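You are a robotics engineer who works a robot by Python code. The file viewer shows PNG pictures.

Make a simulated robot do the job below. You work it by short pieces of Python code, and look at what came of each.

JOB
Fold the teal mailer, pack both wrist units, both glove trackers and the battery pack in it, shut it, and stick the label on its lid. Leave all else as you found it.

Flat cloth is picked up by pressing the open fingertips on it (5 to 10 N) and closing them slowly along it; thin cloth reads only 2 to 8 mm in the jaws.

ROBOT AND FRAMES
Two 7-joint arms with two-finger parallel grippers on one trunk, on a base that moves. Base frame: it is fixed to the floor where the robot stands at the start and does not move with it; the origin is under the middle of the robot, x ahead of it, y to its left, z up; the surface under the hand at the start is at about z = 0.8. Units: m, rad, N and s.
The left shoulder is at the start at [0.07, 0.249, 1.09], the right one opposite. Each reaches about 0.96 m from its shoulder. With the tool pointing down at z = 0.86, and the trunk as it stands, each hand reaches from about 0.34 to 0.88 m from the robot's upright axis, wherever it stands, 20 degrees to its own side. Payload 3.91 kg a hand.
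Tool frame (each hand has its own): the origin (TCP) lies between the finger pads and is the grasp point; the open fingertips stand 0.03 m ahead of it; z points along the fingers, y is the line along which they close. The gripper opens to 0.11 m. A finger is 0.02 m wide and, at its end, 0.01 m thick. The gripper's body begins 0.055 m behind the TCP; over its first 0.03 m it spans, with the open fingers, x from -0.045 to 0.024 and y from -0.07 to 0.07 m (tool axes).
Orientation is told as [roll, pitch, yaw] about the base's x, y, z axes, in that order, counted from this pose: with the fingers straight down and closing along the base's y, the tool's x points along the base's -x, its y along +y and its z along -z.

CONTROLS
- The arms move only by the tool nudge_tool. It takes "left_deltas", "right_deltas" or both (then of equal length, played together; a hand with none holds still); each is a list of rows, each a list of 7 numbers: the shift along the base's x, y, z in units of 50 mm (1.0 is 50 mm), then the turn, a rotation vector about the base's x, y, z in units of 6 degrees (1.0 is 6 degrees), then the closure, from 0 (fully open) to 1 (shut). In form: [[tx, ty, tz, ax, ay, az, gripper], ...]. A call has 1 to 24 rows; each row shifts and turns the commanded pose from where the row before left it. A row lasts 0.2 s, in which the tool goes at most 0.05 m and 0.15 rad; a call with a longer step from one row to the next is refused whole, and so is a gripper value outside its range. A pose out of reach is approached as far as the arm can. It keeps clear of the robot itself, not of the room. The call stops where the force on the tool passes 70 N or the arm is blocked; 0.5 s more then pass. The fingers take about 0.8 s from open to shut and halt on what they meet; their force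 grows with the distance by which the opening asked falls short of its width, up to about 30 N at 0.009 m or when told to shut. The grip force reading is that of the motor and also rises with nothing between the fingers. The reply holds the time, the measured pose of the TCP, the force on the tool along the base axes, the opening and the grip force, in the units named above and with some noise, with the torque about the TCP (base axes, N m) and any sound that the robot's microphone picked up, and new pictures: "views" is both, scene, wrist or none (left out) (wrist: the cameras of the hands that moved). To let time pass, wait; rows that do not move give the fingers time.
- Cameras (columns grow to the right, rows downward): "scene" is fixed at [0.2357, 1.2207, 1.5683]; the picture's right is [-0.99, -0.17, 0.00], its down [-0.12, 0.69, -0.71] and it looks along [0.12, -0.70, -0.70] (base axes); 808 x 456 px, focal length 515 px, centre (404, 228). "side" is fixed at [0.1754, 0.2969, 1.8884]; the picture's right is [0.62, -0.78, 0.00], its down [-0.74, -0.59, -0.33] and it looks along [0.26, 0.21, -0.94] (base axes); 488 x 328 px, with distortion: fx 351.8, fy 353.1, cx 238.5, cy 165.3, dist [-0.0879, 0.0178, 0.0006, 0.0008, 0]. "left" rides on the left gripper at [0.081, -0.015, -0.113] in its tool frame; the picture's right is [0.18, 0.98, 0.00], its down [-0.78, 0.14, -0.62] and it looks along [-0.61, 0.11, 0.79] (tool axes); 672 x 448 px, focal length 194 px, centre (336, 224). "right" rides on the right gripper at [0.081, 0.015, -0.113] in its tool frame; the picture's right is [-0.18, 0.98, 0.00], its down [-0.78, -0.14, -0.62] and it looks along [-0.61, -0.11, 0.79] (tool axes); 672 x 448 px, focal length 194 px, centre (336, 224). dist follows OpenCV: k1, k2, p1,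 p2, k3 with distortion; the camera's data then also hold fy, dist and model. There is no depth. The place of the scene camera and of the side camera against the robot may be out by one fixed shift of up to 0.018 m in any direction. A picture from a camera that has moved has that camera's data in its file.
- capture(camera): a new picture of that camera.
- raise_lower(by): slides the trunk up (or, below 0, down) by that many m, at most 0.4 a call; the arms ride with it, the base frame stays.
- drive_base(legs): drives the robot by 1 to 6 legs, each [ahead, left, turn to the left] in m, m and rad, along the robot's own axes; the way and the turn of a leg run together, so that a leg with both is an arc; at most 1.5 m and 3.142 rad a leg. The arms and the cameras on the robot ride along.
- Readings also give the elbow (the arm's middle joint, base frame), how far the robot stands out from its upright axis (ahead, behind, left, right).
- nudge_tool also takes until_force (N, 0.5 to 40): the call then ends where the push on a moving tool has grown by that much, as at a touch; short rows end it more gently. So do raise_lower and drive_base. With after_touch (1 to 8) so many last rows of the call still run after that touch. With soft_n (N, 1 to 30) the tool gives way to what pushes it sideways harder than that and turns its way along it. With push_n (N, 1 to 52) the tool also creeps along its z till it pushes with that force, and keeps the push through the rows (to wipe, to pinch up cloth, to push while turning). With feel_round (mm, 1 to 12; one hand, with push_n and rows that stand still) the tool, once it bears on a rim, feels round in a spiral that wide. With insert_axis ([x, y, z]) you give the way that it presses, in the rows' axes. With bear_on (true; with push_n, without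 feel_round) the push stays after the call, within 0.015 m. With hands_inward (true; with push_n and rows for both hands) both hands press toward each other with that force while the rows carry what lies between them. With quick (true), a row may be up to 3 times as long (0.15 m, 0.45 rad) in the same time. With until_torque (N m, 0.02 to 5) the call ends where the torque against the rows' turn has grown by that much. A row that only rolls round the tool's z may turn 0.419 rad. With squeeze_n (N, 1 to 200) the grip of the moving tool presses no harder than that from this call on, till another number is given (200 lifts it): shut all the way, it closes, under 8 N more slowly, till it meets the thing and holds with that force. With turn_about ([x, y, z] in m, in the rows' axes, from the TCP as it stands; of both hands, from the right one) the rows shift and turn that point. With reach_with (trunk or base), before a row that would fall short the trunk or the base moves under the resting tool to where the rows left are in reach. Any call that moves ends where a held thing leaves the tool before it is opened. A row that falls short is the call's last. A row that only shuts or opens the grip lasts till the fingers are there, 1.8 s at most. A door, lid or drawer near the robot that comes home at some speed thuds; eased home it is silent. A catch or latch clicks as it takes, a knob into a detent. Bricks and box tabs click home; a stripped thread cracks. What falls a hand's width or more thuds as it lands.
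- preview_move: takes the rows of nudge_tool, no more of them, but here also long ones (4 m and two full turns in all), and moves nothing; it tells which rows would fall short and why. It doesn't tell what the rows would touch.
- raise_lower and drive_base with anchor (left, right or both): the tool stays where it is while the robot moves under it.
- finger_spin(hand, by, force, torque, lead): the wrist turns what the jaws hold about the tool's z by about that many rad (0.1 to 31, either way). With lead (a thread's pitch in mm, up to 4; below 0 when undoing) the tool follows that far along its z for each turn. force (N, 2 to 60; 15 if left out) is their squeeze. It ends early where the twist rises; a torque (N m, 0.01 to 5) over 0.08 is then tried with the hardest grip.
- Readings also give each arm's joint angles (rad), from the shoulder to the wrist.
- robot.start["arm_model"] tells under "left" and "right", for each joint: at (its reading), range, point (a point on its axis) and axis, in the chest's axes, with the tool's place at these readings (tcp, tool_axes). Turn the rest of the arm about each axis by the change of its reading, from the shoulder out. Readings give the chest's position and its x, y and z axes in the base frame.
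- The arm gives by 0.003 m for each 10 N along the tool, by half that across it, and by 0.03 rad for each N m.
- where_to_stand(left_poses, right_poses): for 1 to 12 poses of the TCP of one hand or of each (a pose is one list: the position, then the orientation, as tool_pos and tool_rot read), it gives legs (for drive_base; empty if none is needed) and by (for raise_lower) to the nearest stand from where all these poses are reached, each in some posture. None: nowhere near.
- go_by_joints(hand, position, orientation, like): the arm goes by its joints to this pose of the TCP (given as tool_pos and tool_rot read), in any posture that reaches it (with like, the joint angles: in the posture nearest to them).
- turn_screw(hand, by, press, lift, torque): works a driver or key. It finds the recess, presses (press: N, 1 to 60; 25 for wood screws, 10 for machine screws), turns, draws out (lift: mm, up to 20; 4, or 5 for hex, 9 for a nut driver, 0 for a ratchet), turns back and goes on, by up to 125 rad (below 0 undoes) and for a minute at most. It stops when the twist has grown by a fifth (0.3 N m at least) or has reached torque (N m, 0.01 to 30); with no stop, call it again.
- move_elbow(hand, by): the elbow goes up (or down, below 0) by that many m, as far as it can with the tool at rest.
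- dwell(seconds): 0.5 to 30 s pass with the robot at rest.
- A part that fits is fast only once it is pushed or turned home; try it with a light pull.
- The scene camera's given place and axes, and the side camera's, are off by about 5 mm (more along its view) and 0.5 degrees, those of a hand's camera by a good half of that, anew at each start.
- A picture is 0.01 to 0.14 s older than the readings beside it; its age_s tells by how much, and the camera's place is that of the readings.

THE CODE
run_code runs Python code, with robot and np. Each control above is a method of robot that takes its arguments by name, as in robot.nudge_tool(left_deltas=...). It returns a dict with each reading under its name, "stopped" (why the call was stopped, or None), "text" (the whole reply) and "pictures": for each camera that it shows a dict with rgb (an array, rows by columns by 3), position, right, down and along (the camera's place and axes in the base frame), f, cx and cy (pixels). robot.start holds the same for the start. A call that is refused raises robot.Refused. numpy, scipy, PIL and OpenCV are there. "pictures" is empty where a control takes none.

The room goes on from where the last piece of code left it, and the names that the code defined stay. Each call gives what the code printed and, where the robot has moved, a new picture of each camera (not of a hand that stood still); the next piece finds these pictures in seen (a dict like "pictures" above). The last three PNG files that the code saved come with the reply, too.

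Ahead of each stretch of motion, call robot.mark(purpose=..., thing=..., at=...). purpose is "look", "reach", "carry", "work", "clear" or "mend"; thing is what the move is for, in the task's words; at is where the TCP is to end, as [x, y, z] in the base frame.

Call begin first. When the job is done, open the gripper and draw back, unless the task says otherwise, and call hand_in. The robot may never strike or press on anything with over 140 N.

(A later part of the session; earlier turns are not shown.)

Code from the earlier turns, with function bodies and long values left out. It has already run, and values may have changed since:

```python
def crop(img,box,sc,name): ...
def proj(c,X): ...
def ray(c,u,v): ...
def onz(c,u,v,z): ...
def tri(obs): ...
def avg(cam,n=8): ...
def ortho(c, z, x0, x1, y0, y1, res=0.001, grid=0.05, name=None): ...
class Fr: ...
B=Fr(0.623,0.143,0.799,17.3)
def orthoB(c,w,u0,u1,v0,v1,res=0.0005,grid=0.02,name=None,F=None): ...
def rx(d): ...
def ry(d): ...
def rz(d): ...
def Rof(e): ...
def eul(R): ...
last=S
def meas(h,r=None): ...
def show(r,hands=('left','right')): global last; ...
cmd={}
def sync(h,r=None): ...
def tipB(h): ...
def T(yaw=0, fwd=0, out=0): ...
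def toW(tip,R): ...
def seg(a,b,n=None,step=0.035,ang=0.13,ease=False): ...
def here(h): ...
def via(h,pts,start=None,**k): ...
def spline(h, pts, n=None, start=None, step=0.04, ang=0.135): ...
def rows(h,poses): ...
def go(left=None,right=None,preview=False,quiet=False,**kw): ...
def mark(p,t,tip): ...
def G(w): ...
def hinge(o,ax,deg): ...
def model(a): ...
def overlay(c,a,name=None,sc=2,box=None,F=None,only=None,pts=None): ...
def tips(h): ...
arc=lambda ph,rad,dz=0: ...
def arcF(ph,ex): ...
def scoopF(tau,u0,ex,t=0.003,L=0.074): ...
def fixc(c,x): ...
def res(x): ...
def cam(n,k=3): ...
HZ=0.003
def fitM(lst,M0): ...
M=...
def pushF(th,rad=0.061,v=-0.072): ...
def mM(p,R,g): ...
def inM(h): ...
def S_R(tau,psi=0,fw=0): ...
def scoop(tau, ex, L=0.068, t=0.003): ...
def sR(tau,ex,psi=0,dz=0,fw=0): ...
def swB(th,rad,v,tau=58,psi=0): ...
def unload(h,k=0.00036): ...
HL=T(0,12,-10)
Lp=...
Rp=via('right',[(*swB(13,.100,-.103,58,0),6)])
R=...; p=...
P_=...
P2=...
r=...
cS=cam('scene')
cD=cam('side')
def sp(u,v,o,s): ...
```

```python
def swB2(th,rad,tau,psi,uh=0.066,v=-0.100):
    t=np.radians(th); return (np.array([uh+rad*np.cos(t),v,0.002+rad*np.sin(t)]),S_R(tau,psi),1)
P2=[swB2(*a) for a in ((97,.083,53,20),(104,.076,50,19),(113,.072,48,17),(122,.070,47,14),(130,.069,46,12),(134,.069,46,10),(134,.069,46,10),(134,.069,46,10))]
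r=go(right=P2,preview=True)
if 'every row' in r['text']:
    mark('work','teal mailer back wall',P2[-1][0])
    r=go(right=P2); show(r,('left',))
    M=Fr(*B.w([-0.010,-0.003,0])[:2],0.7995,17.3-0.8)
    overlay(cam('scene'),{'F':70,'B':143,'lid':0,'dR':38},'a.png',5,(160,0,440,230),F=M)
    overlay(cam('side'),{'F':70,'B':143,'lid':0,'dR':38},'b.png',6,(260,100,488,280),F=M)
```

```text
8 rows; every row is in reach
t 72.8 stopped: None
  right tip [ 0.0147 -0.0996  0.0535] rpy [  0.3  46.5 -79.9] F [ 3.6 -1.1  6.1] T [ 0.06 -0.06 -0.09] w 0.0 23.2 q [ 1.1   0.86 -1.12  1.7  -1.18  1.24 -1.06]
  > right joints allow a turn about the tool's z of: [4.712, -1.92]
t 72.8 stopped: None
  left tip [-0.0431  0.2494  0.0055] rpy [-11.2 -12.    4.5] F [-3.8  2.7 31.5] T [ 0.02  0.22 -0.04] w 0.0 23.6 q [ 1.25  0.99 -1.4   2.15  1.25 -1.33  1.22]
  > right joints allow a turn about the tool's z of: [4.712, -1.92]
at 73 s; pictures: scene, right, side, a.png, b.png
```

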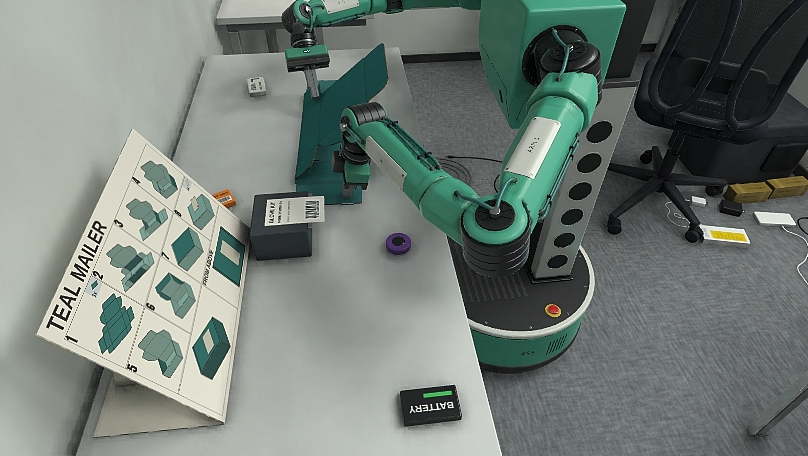

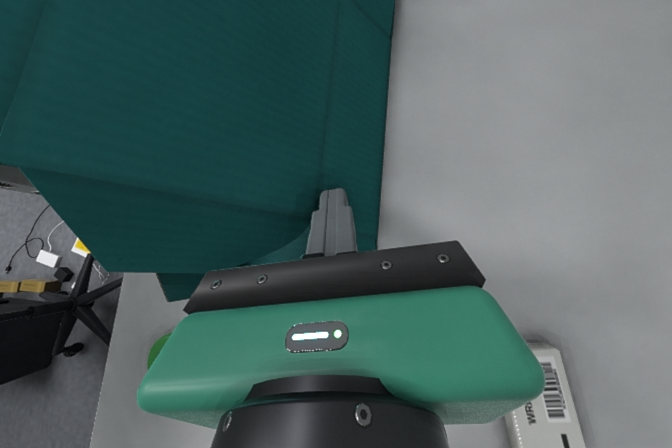

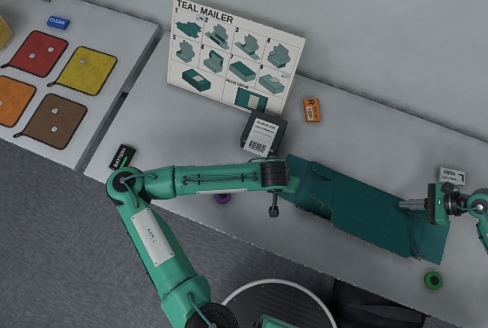

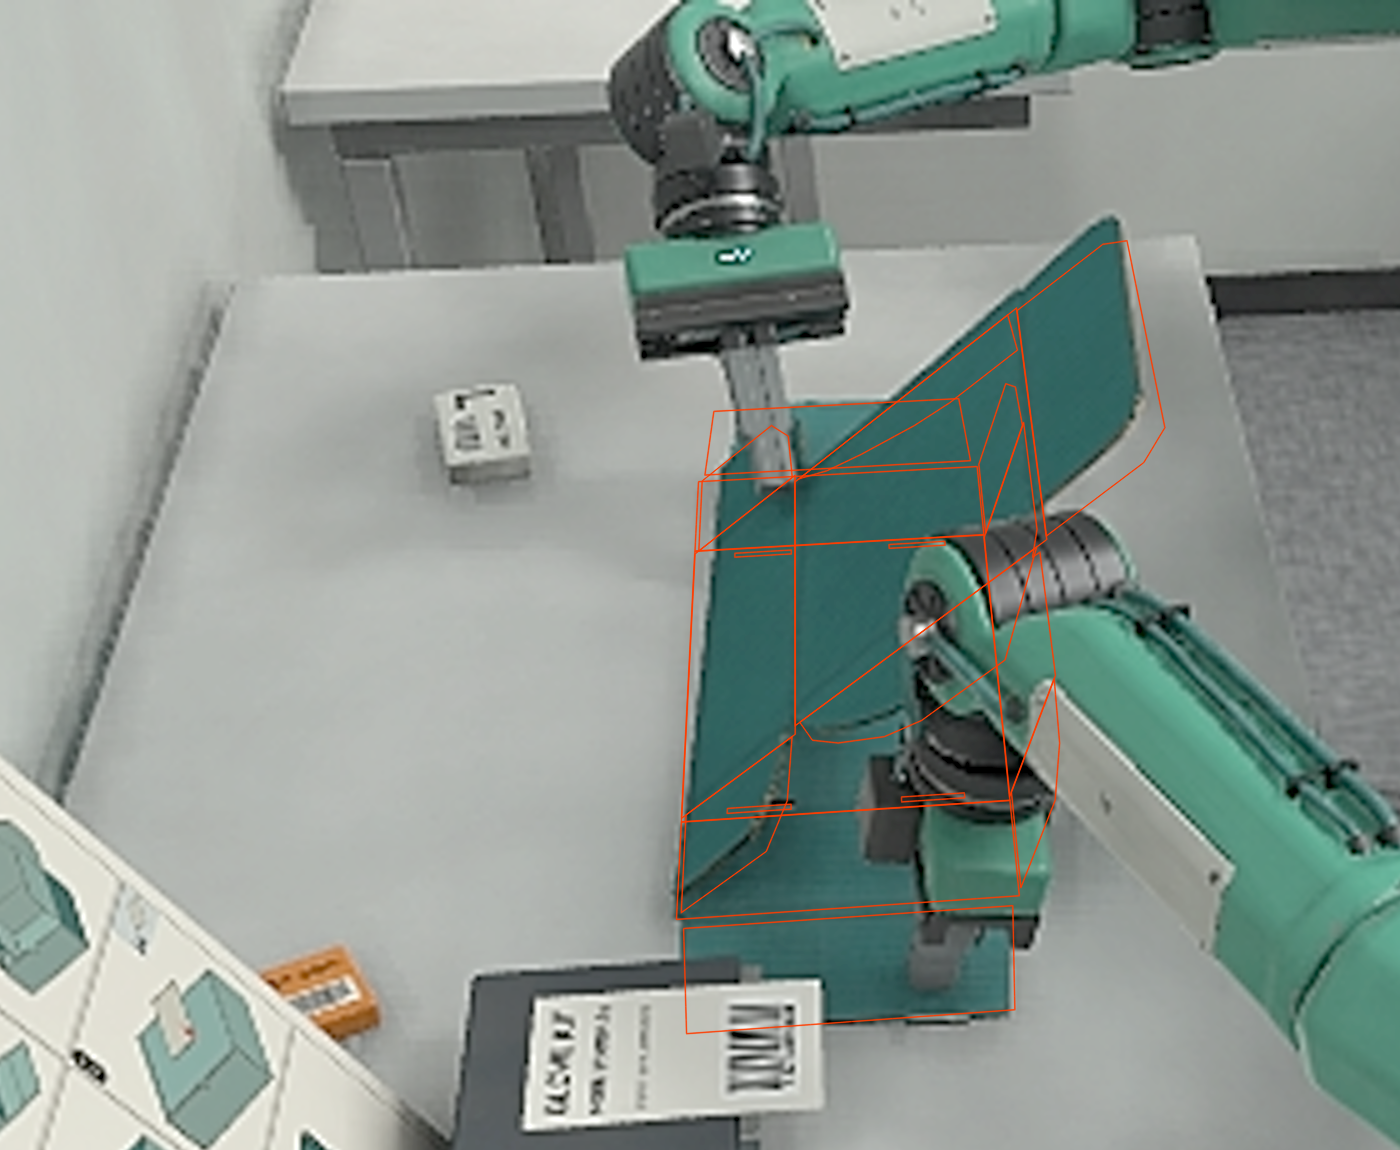

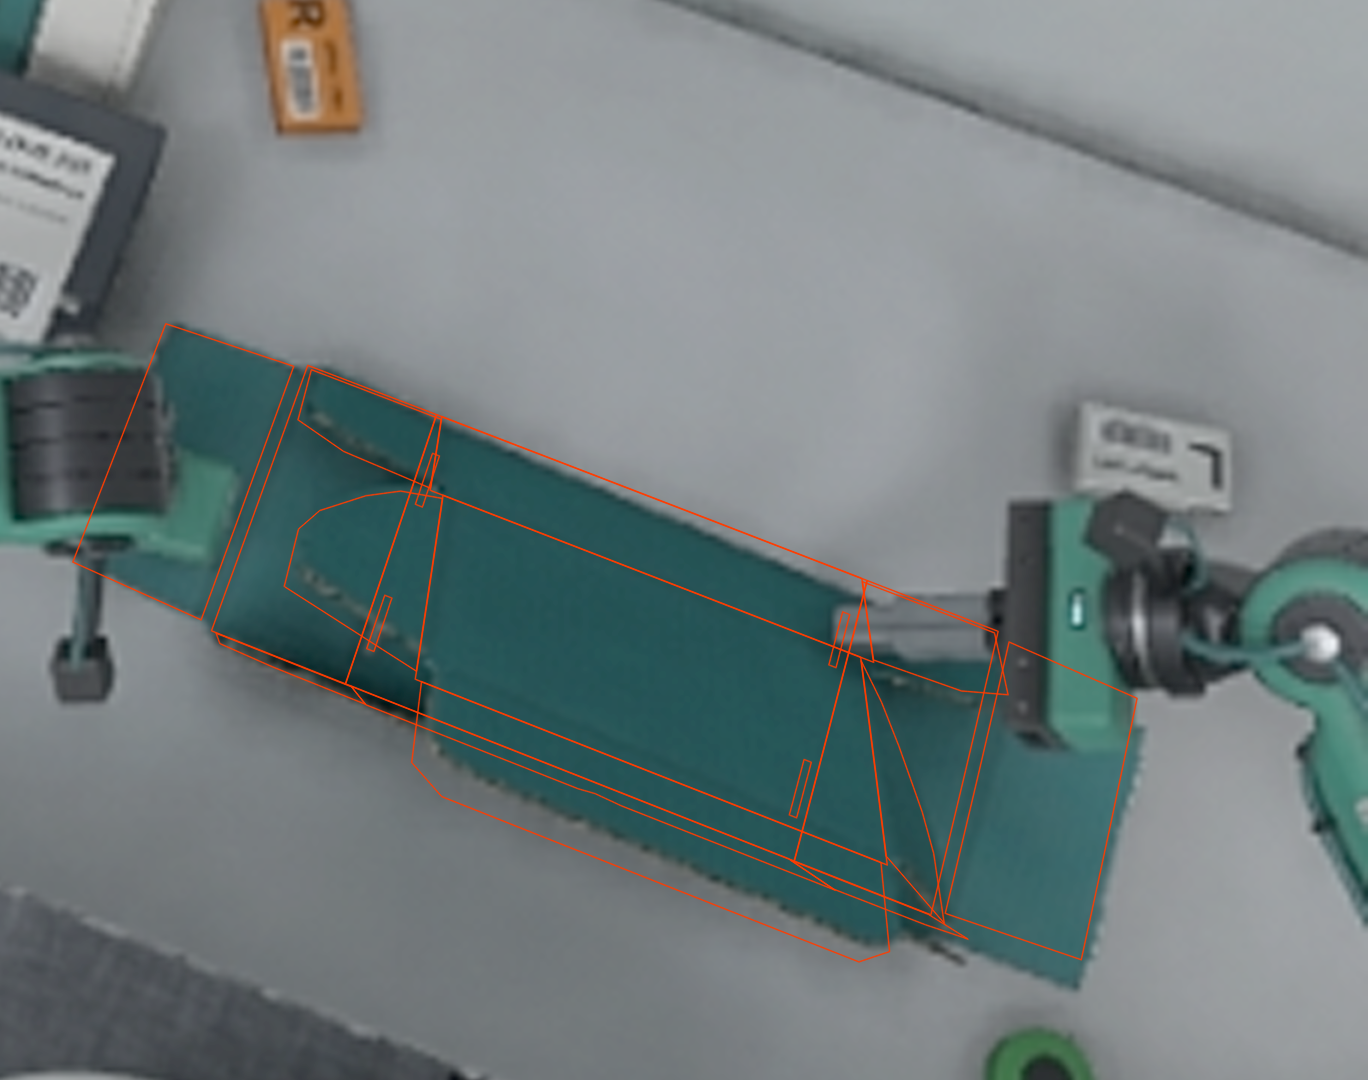

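```python
p,R=tipB('right')
P2=[(p+d,R,1) for d in ([-0.002,0,-0.004],[-0.003,0,-0.008],[-0.003,0,-0.008],[-0.003,0,-0.008])]
r=go(right=P2)
P3=[swB2(*a,uh=0.06) for a in ((122,.066,46,12),(104,.070,48,16),(86,.072,52,20),(68,.075,55,20),(52,.078,57,18))]+via('right',[(np.array([0.122,-0.135,0.048]),S_R(58,14),1,2)],start=swB2(52,.078,57,18,uh=0.06))
r=go(right=P3,preview=True)
if 'every row' in r['text']:
    mark('clear','teal mailer back wall',P3[-1][0])
    r=go(right=P3)
    M=Fr(*B.w([-0.017,-0.003,0])[:2],0.7995,17.3-2.3)
    overlay(cam('scene'),{'F':70,'B':63,'lid':0,'dR':38},'a.png',5,(160,0,440,230),F=M)
    overlay(cam('side'),{'F':70,'B':63,'lid':0,'dR':38},'b.png',6,(260,100,488,280),F=M)
```

```text
t 74.0 stopped: None
  right tip [ 0.0129 -0.1004  0.0484] rpy [  0.3  46.7 -79.9] F [ 2.7  0.6 13.5] T [ 0.23  0.14 -0.06] w 0.0 22.5 q [ 1.08  0.86 -1.12  1.71 -1.18  1.24 -1.07]
  > right joints allow a turn about the tool's z of: [4.712, -1.92]
7 rows; every row is in reach
t 77.0 stopped: None
  right tip [ 0.1209 -0.1334  0.0459] rpy [  0.1  57.6 -75.8] F [ 0.8  0.8 -0.2] T [ 0.02  0.03 -0.04] w 0.0 22.9 q [ 1.13  0.65 -1.05  1.13 -0.99  1.48 -1.45]
  > right joints allow a turn about the tool's z of: [5.061, -1.571]
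at 77 s; pictures: scene, right, side, a.png, b.png
```

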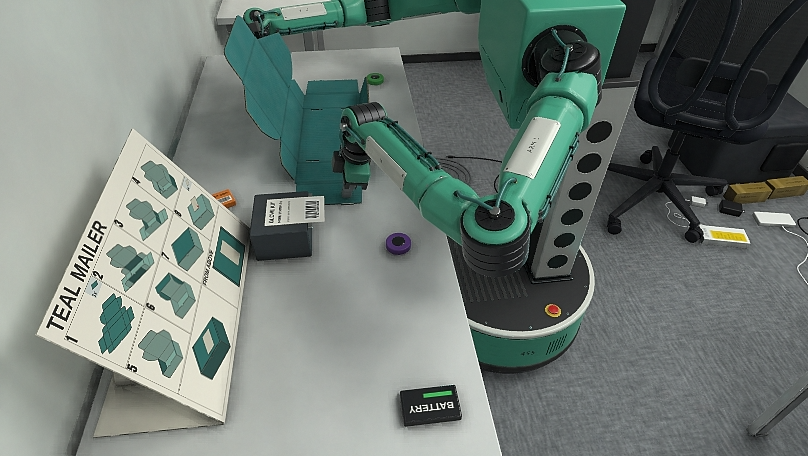

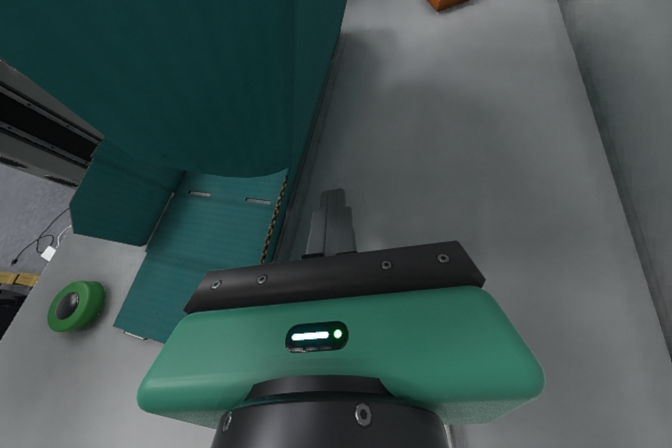

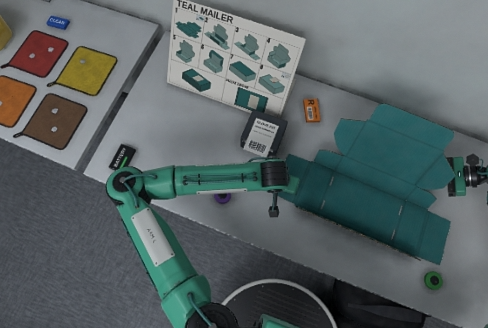

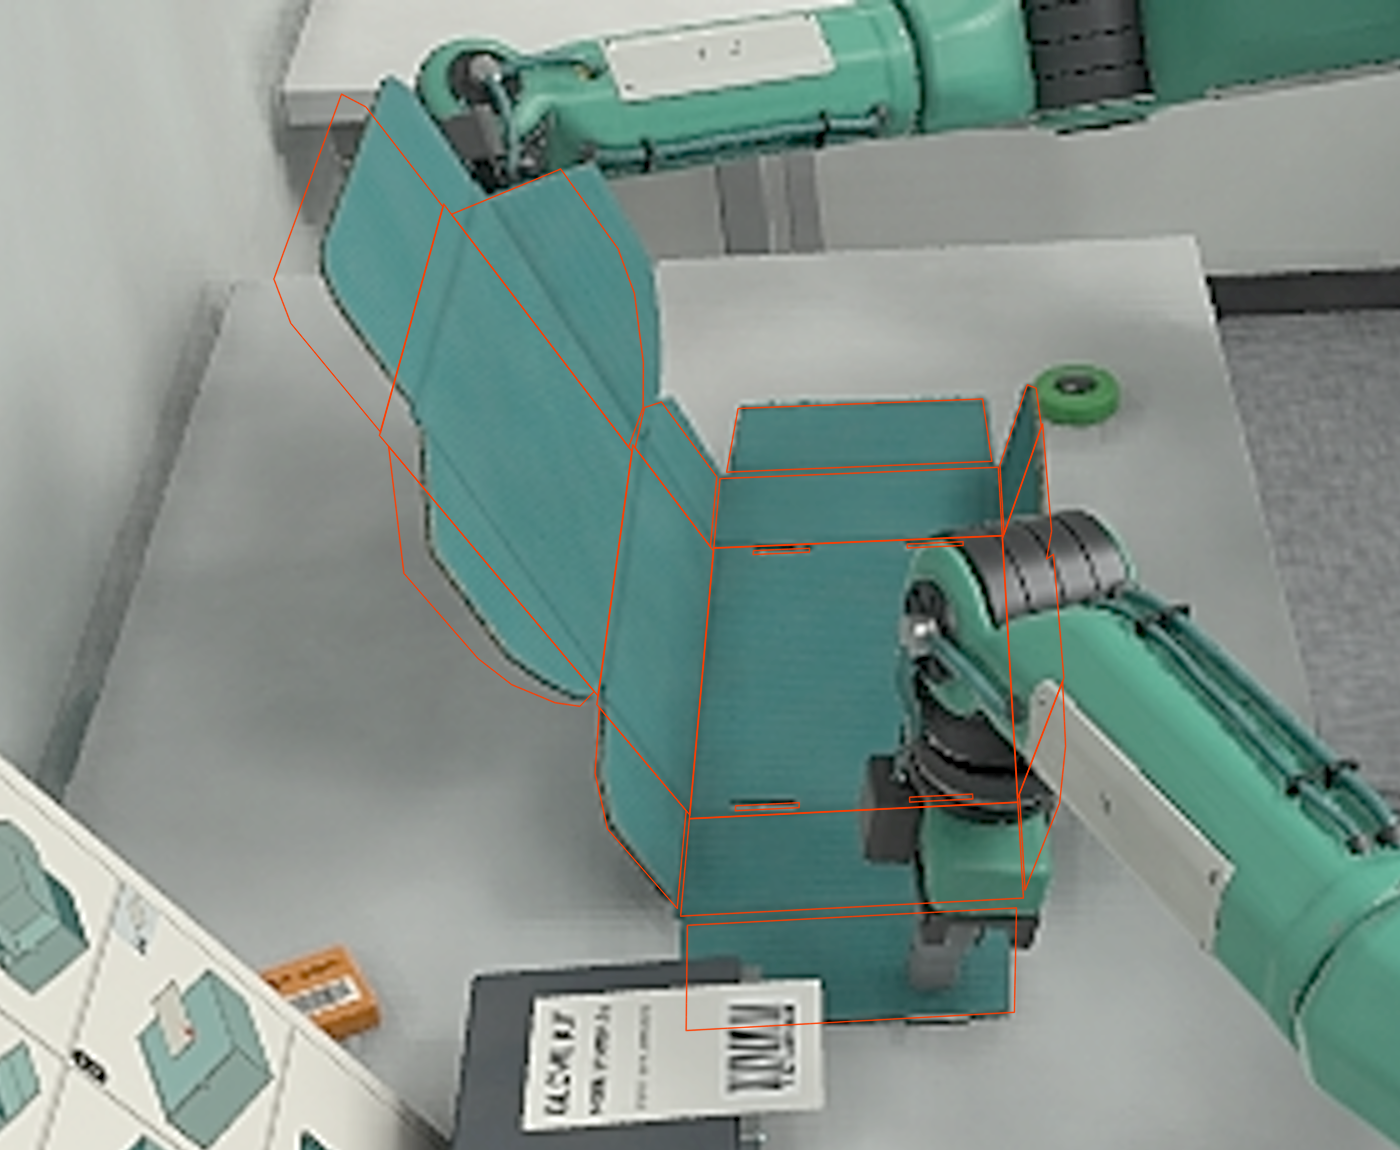

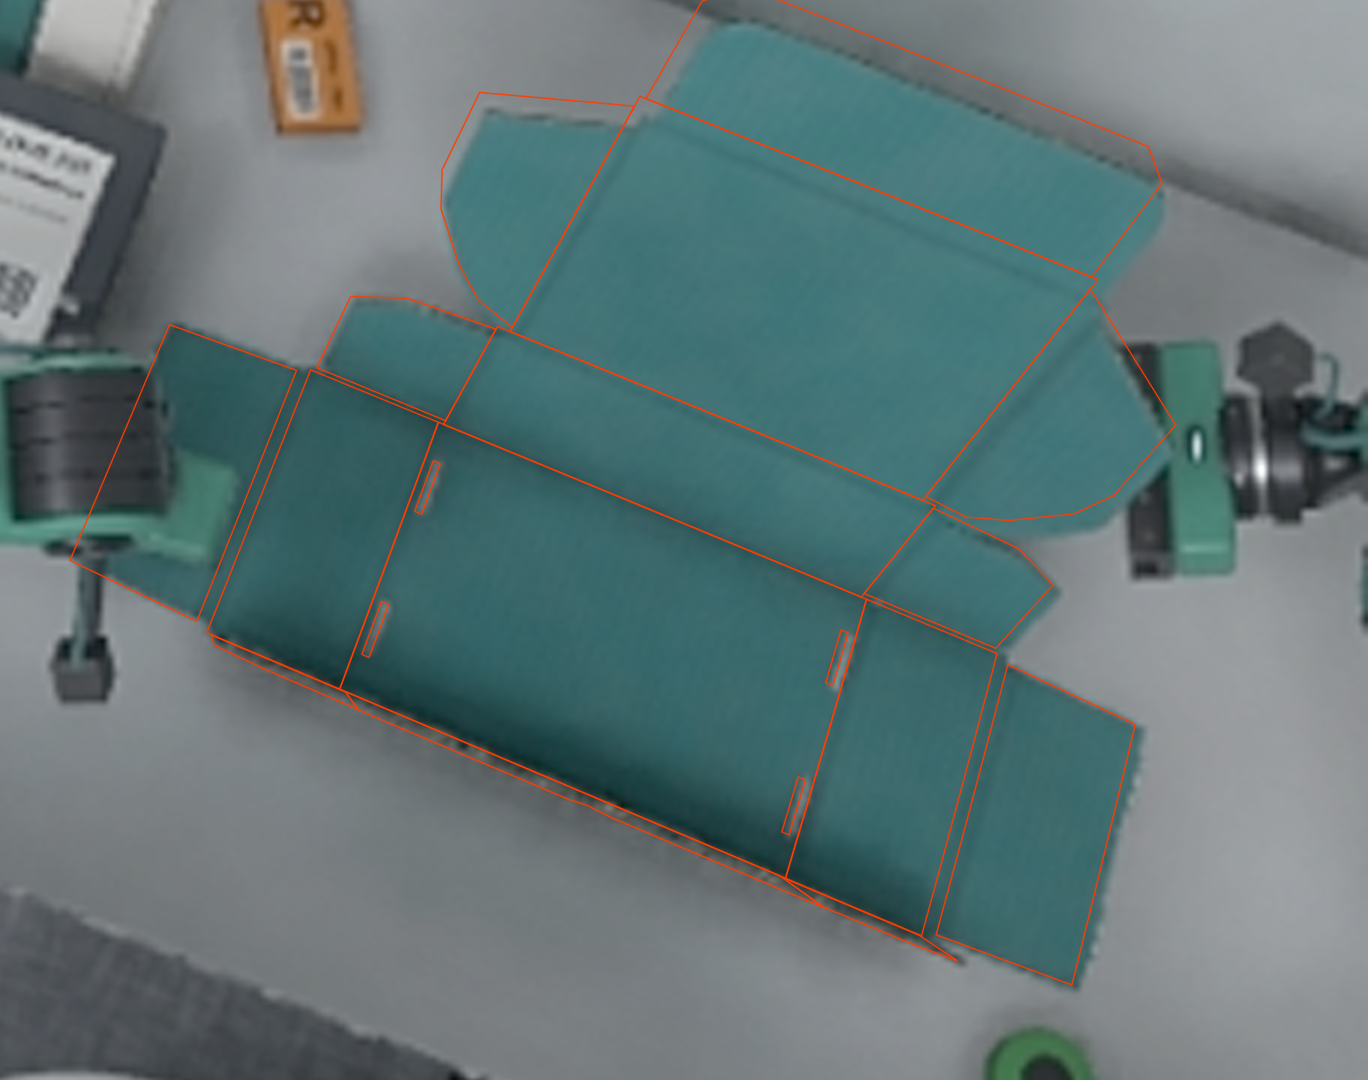

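```python
M=Fr(*B.w([-0.017,-0.004,0])[:2],0.7995,17.3-2.3)
_model=model
def model(a):
    g=lambda k:a.get(k,0.)
    Pn=_model(a)
    def add(n,Mx,pts):
        X=np.array([[u,v,HZ,1] for u,v in pts]); Pn[n]=(X@Mx.T)[:,:3]
    K=hinge((.08,0,HZ),(0,-1,0),g('B')); L=K@hinge((.155,0,HZ),(0,-1,0),g('lid')); add('lid',L,[(.155,-.113),(.308,-.113),(.308,.113),(.155,.113)])
    Tk=L@hinge((.308,0,HZ),(0,-1,0),g('tuck')); add('tuck',Tk,[(.308,-.11),(.362,-.109),(.373,-.104),(.377,-.092),(.377,.092),(.373,.104),(.362,.109),(.308,.11)])
    for s,n in ((1,'L'),(-1,'R')):
        add('d'+n,L@hinge((0,s*.113,HZ),(s,0,0),g('d'+n)),[(.156,s*.113),(.163,s*.132),(.18,s*.153),(.205,s*.172),(.226,s*.181),(.278,s*.181),(.301,s*.113)])
    return Pn
def earP(back,s,beta,al,h=0.032,l=0.052,off=0.013):
    b=np.radians(beta); a_=np.radians(al); k=1 if back else -1
    P0=np.array([0.08*k,0.12*s,0.0015]); ax=np.array([k*np.cos(b),0,np.sin(b)]); n=np.array([-k*np.sin(b),0,np.cos(b)]); o=np.array([0,s,0.])
    e=o*np.cos(a_)+n*np.sin(a_); out=-n*np.cos(a_)+o*np.sin(a_)
    return P0+h*ax+l*e+off*out
unload('left'); p,R=tipB('left')
Lp=spline('left',[(p+[0,0,0.028],R,0.9),mM((-0.015,0.14,0.04),T(0,5,-4),0.3),mM((-0.008,0.052,0.026),T(),0),mM((-0.008,0.05,0.014),T(),0)],n=9)
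Rp=via('right',[(*mM(earP(1,-1,64,-6)+[0.003,0,0.003],S_R(55,12),1),6)])
r=go(Lp,Rp,preview=True)
if 'every row' in r['text']:
    mark('reach','teal mailer floor',Lp[-1][0])
    r=go(Lp,Rp)
    sync('left'); p,R=tipB('left'); print(inM('left')[0])
    mark('work','teal mailer floor',(p[0],p[1],0.004))
    r=go(left=via('left',[((p[0],p[1],0.002),R,0,2)]))
    r=go(left=[here('left')]*3,push_n=36,bear_on=True)
    st={'F':70,'B':64,'lid':5,'dR':38}
    overlay(cam('left'),st,'a.png',2,F=M); overlay(cam('right'),st,'b.png',2,F=M)
```

```text
9 rows; every row is in reach
t 79.8 stopped: None
  left tip [-0.0222  0.0459  0.011 ] rpy [ 0.3  0.2 -2.3] F [ 0.4 -0.1 -0.2] T [-0.01 -0.01  0.01] w 0.1102 0.1 q [ 1.38  0.33 -1.48  1.74  1.4  -1.64  1.35]
  right tip [ 0.0883 -0.1793  0.0234] rpy [  0.2  55.2 -79.9] F [-1.2 -0.2 -0.6] T [-0.01  0.03  0.03] w 0.0 23.1 q [ 1.04  0.81 -1.04  1.31 -1.    1.4  -1.42]
  > left joints allow a turn about the tool's z of: [4.363, -1.745]
  > right joints allow a turn about the tool's z of: [5.061, -1.571]
[-0.0072  0.0496  0.0105]
t 80.4 stopped: None
  left tip [-0.0226  0.0479  0.0033] rpy [ 0.2  0.2 -2.3] F [-0.5  0.9  4.9] T [-0.27  0.02 -0.03] w 0.1101 0.1 q [ 1.37  0.33 -1.48  1.74  1.39 -1.63  1.35]
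  > left joints allow a turn about the tool's z of: [4.363, -1.745]
t 81.3 stopped: None
  left tip [-0.0226  0.0478  0.003 ] rpy [ 0.1 -0.2 -2.2] F [-4.1  3.3 36.7] T [0.08 0.13 0.01] w 0.1101 0.0 q [ 1.37  0.33 -1.48  1.73  1.38 -1.62  1.34]
  > left joints allow a turn about the tool's z of: [4.363, -1.745]
at 81 s; pictures: scene, right, left, side, a.png, b.png
```

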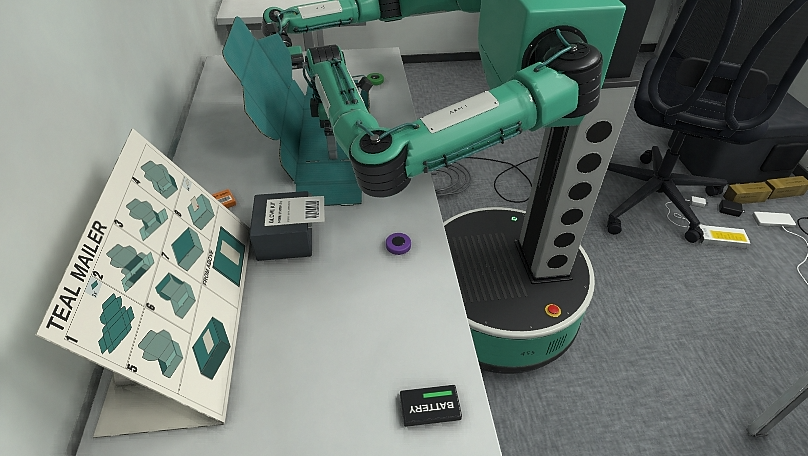

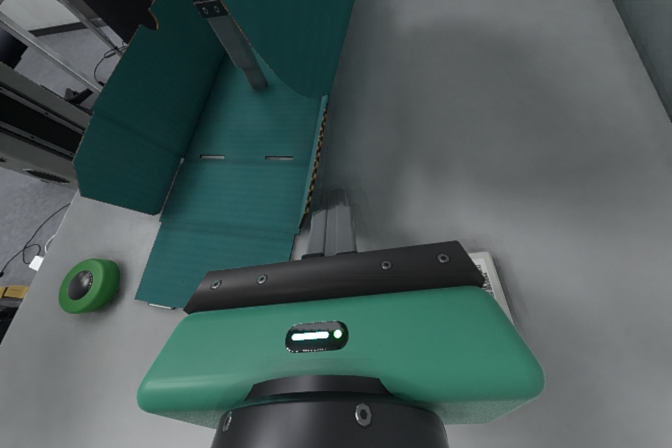

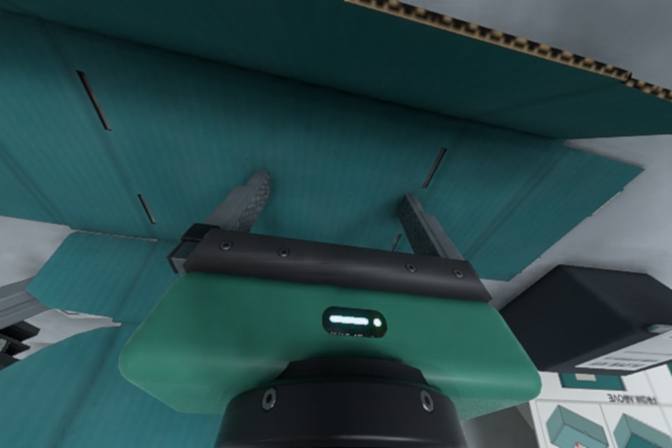

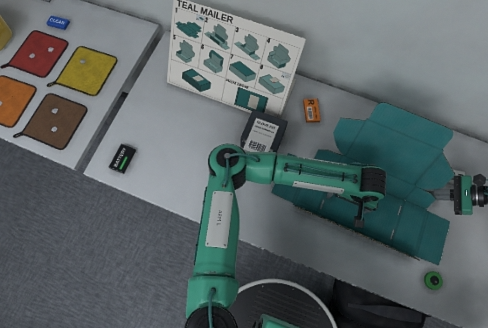

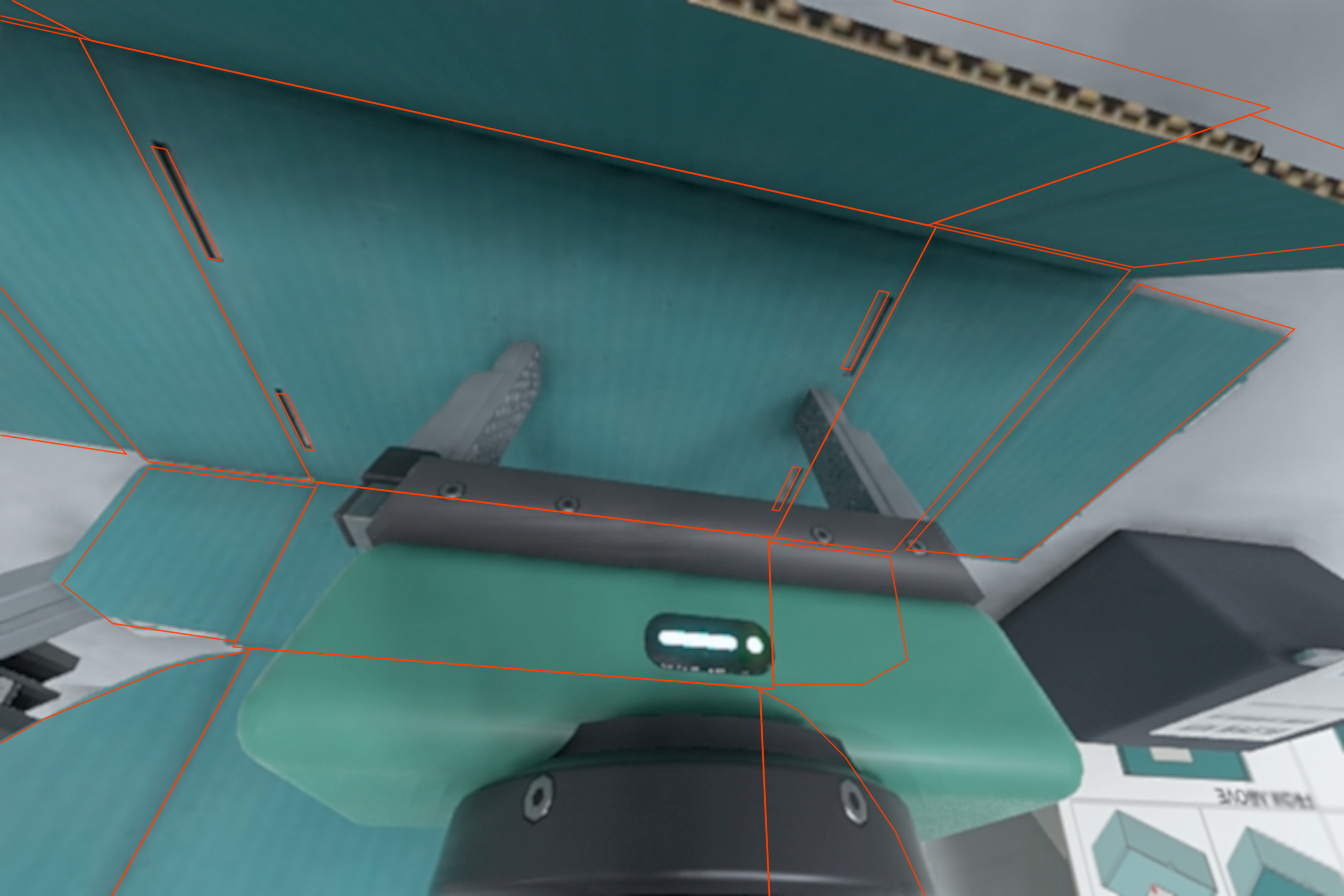

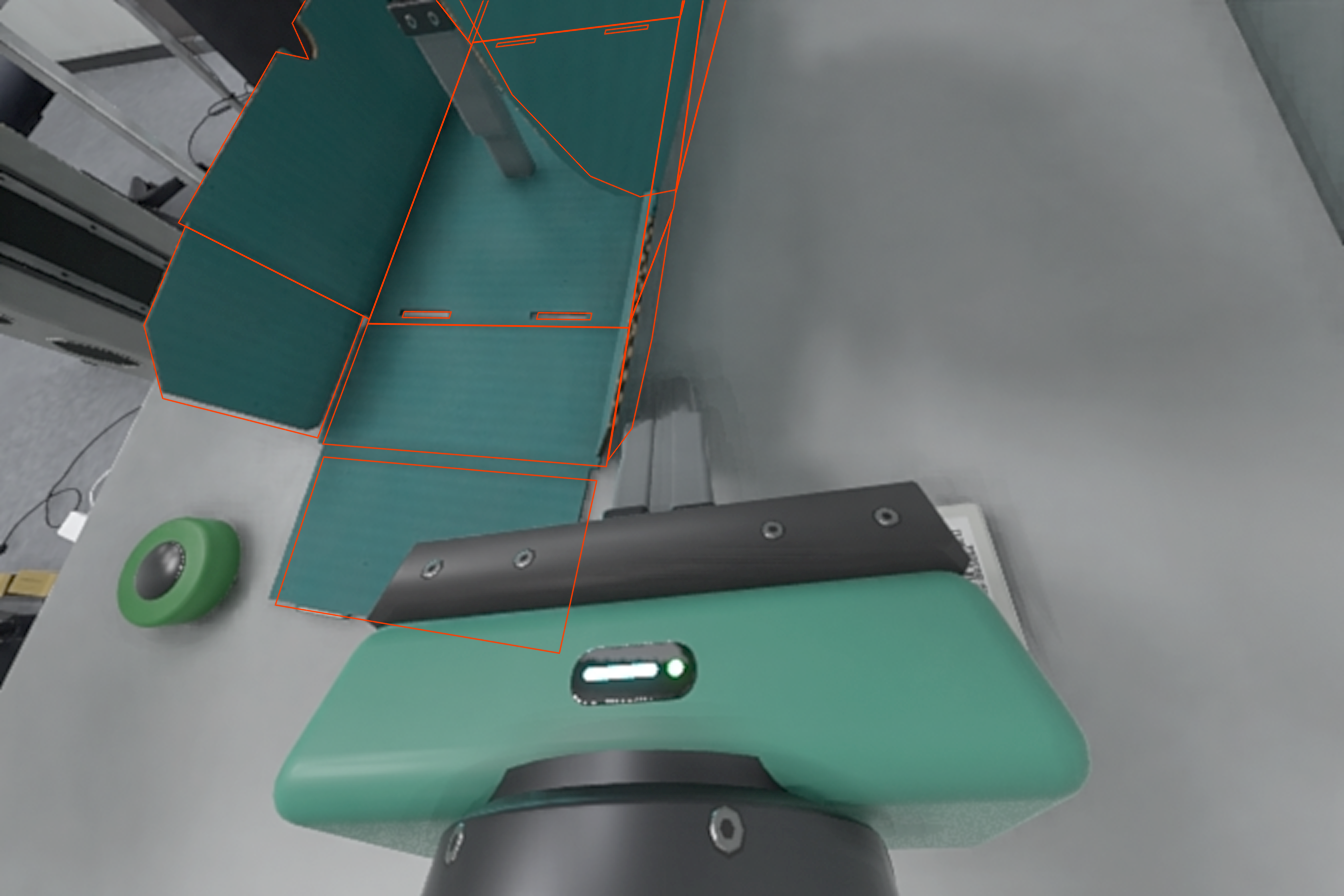

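```python
seq=[(8,68,55,10),(22,72,55,6),(37,73,55,2),(52,72,55,-2),(67,70,54,-6),(82,68,53,-10),(97,65,52,-14),(111,62,51,-18),(123,61,50,-21),(132,60,50,-23),(132,60,50,-23),(132,60,50,-23)]
P_=[mM(earP(1,-1,b,a,h=0.030),S_R(t,ps),1) for a,b,t,ps in seq]
P3=[mM(earP(1,-1,b,a,h=0.030),S_R(t,ps),1) for a,b,t,ps in ((110,62,48,-20),(85,64,45,-16),(62,64,42,-12))]
r=go(right=P_+P3,preview=True)
if 'every row' in r['text']:
    mark('work','teal mailer back right ear',P_[-1][0])
    r=go(right=P_)
    st.update(eBR=132,B=60,F=72)
    overlay(cam('left'),st,'a.png',2,(0,0,400,448),F=M); overlay(cam('right'),st,'b.png',2,F=M)
```

```text
15 rows; every row is in reach
t 84.6 stopped: None
  right tip [ 0.0321 -0.0993  0.05  ] rpy [  -0.3   50.1 -115.5] F [-1.  -0.4  1.2] T [ 0.01 -0.   -0.01] w 0.0 23.1 q [ 1.05  1.   -1.18  1.97 -1.6   0.78 -0.31]
  > right joints allow a turn about the tool's z of: [3.316, -2.618]
at 85 s; pictures: scene, right, side, a.png, b.png
```

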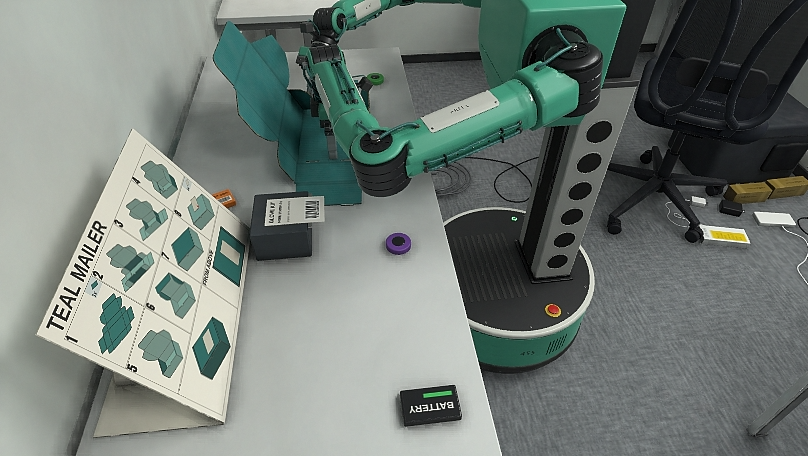

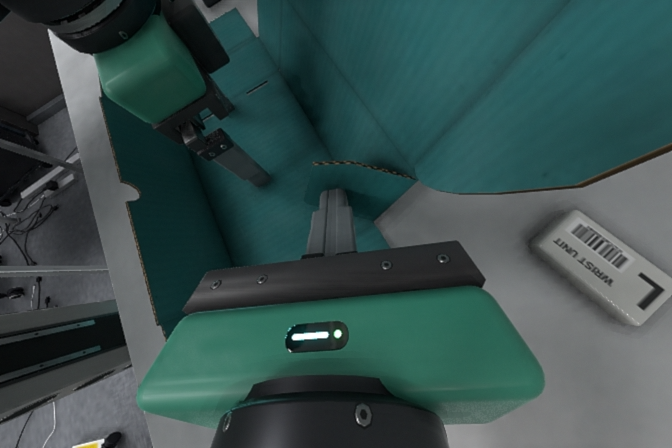

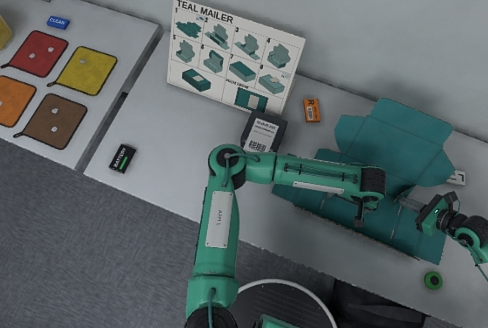

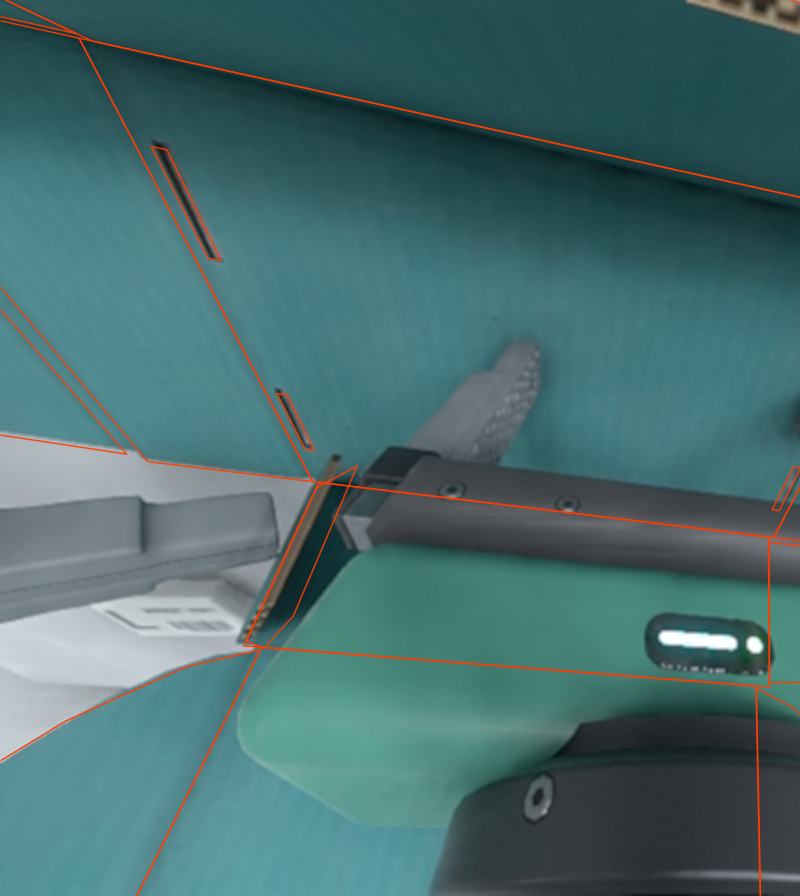

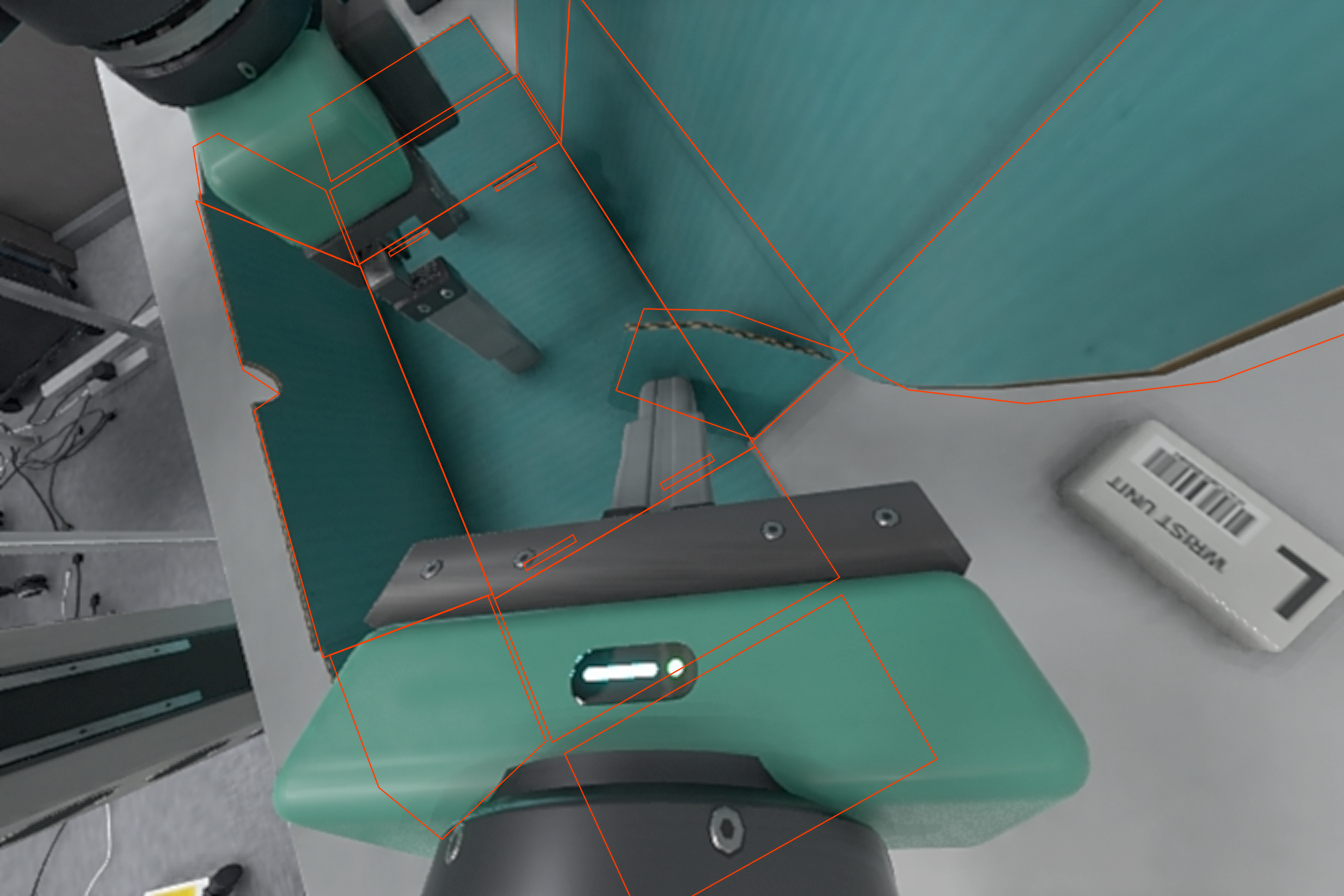

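```python
P_=[mM(earP(1,-1,60,142,h=0.030),S_R(50,-24),1)]*3
r=go(right=P_,quiet=True)
s0=mM(earP(0,-1,72,-4,h=0.03,off=0.018),S_R(22,-4,14),1)
P3=spline('right',[mM((0.036,-0.135,0.05),S_R(46,-18),1),mM((0.0,-0.195,0.052),S_R(38,-10,4),1),mM((-0.075,-0.222,0.05),S_R(30,-6,10),1),mM((-0.122,-0.198,0.036),S_R(24,-4,14),1),s0],step=0.035)
seq=[(10,76,22,-3,13),(25,79,22,-2,11),(41,79,22,0,9),(57,78,23,2,7),(73,76,24,4,5),(89,74,25,6,2),(105,72,26,8,0),(120,70,27,10,-2),(132,68,28,11,-3),(140,67,28,12,-4),(140,67,28,12,-4),(140,67,28,12,-4)]
P4=[mM(earP(0,-1,b,a,h=0.028),S_R(t,ps,fw),1) for a,b,t,ps,fw in seq]
r=go(right=P3+P4,preview=True)
if 'every row' in r['text']:
    mark('reach','teal mailer front right ear',s0[0])
    r=go(right=P3)
    st.update(eBR=68,B=64)
    overlay(cam('left'),st,'a.png',2,(0,0,400,448),F=M); overlay(cam('right'),st,'b.png',2,F=M)
```

```text
22 rows; every row is in reach
t 87.7 stopped: None
  right tip [-0.1352 -0.1696  0.0217] rpy [ 15.2  22.4 -90.8] F [ 0.2 -0.1  0. ] T [ 0.01 -0.01  0.  ] w 0.0 23.4 q [ 1.05  1.25 -1.24  2.44 -1.91  1.13 -0.32]
  > right joints allow a turn about the tool's z of: [3.316, -2.618]
at 88 s; pictures: scene, right, side, a.png, b.png
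```

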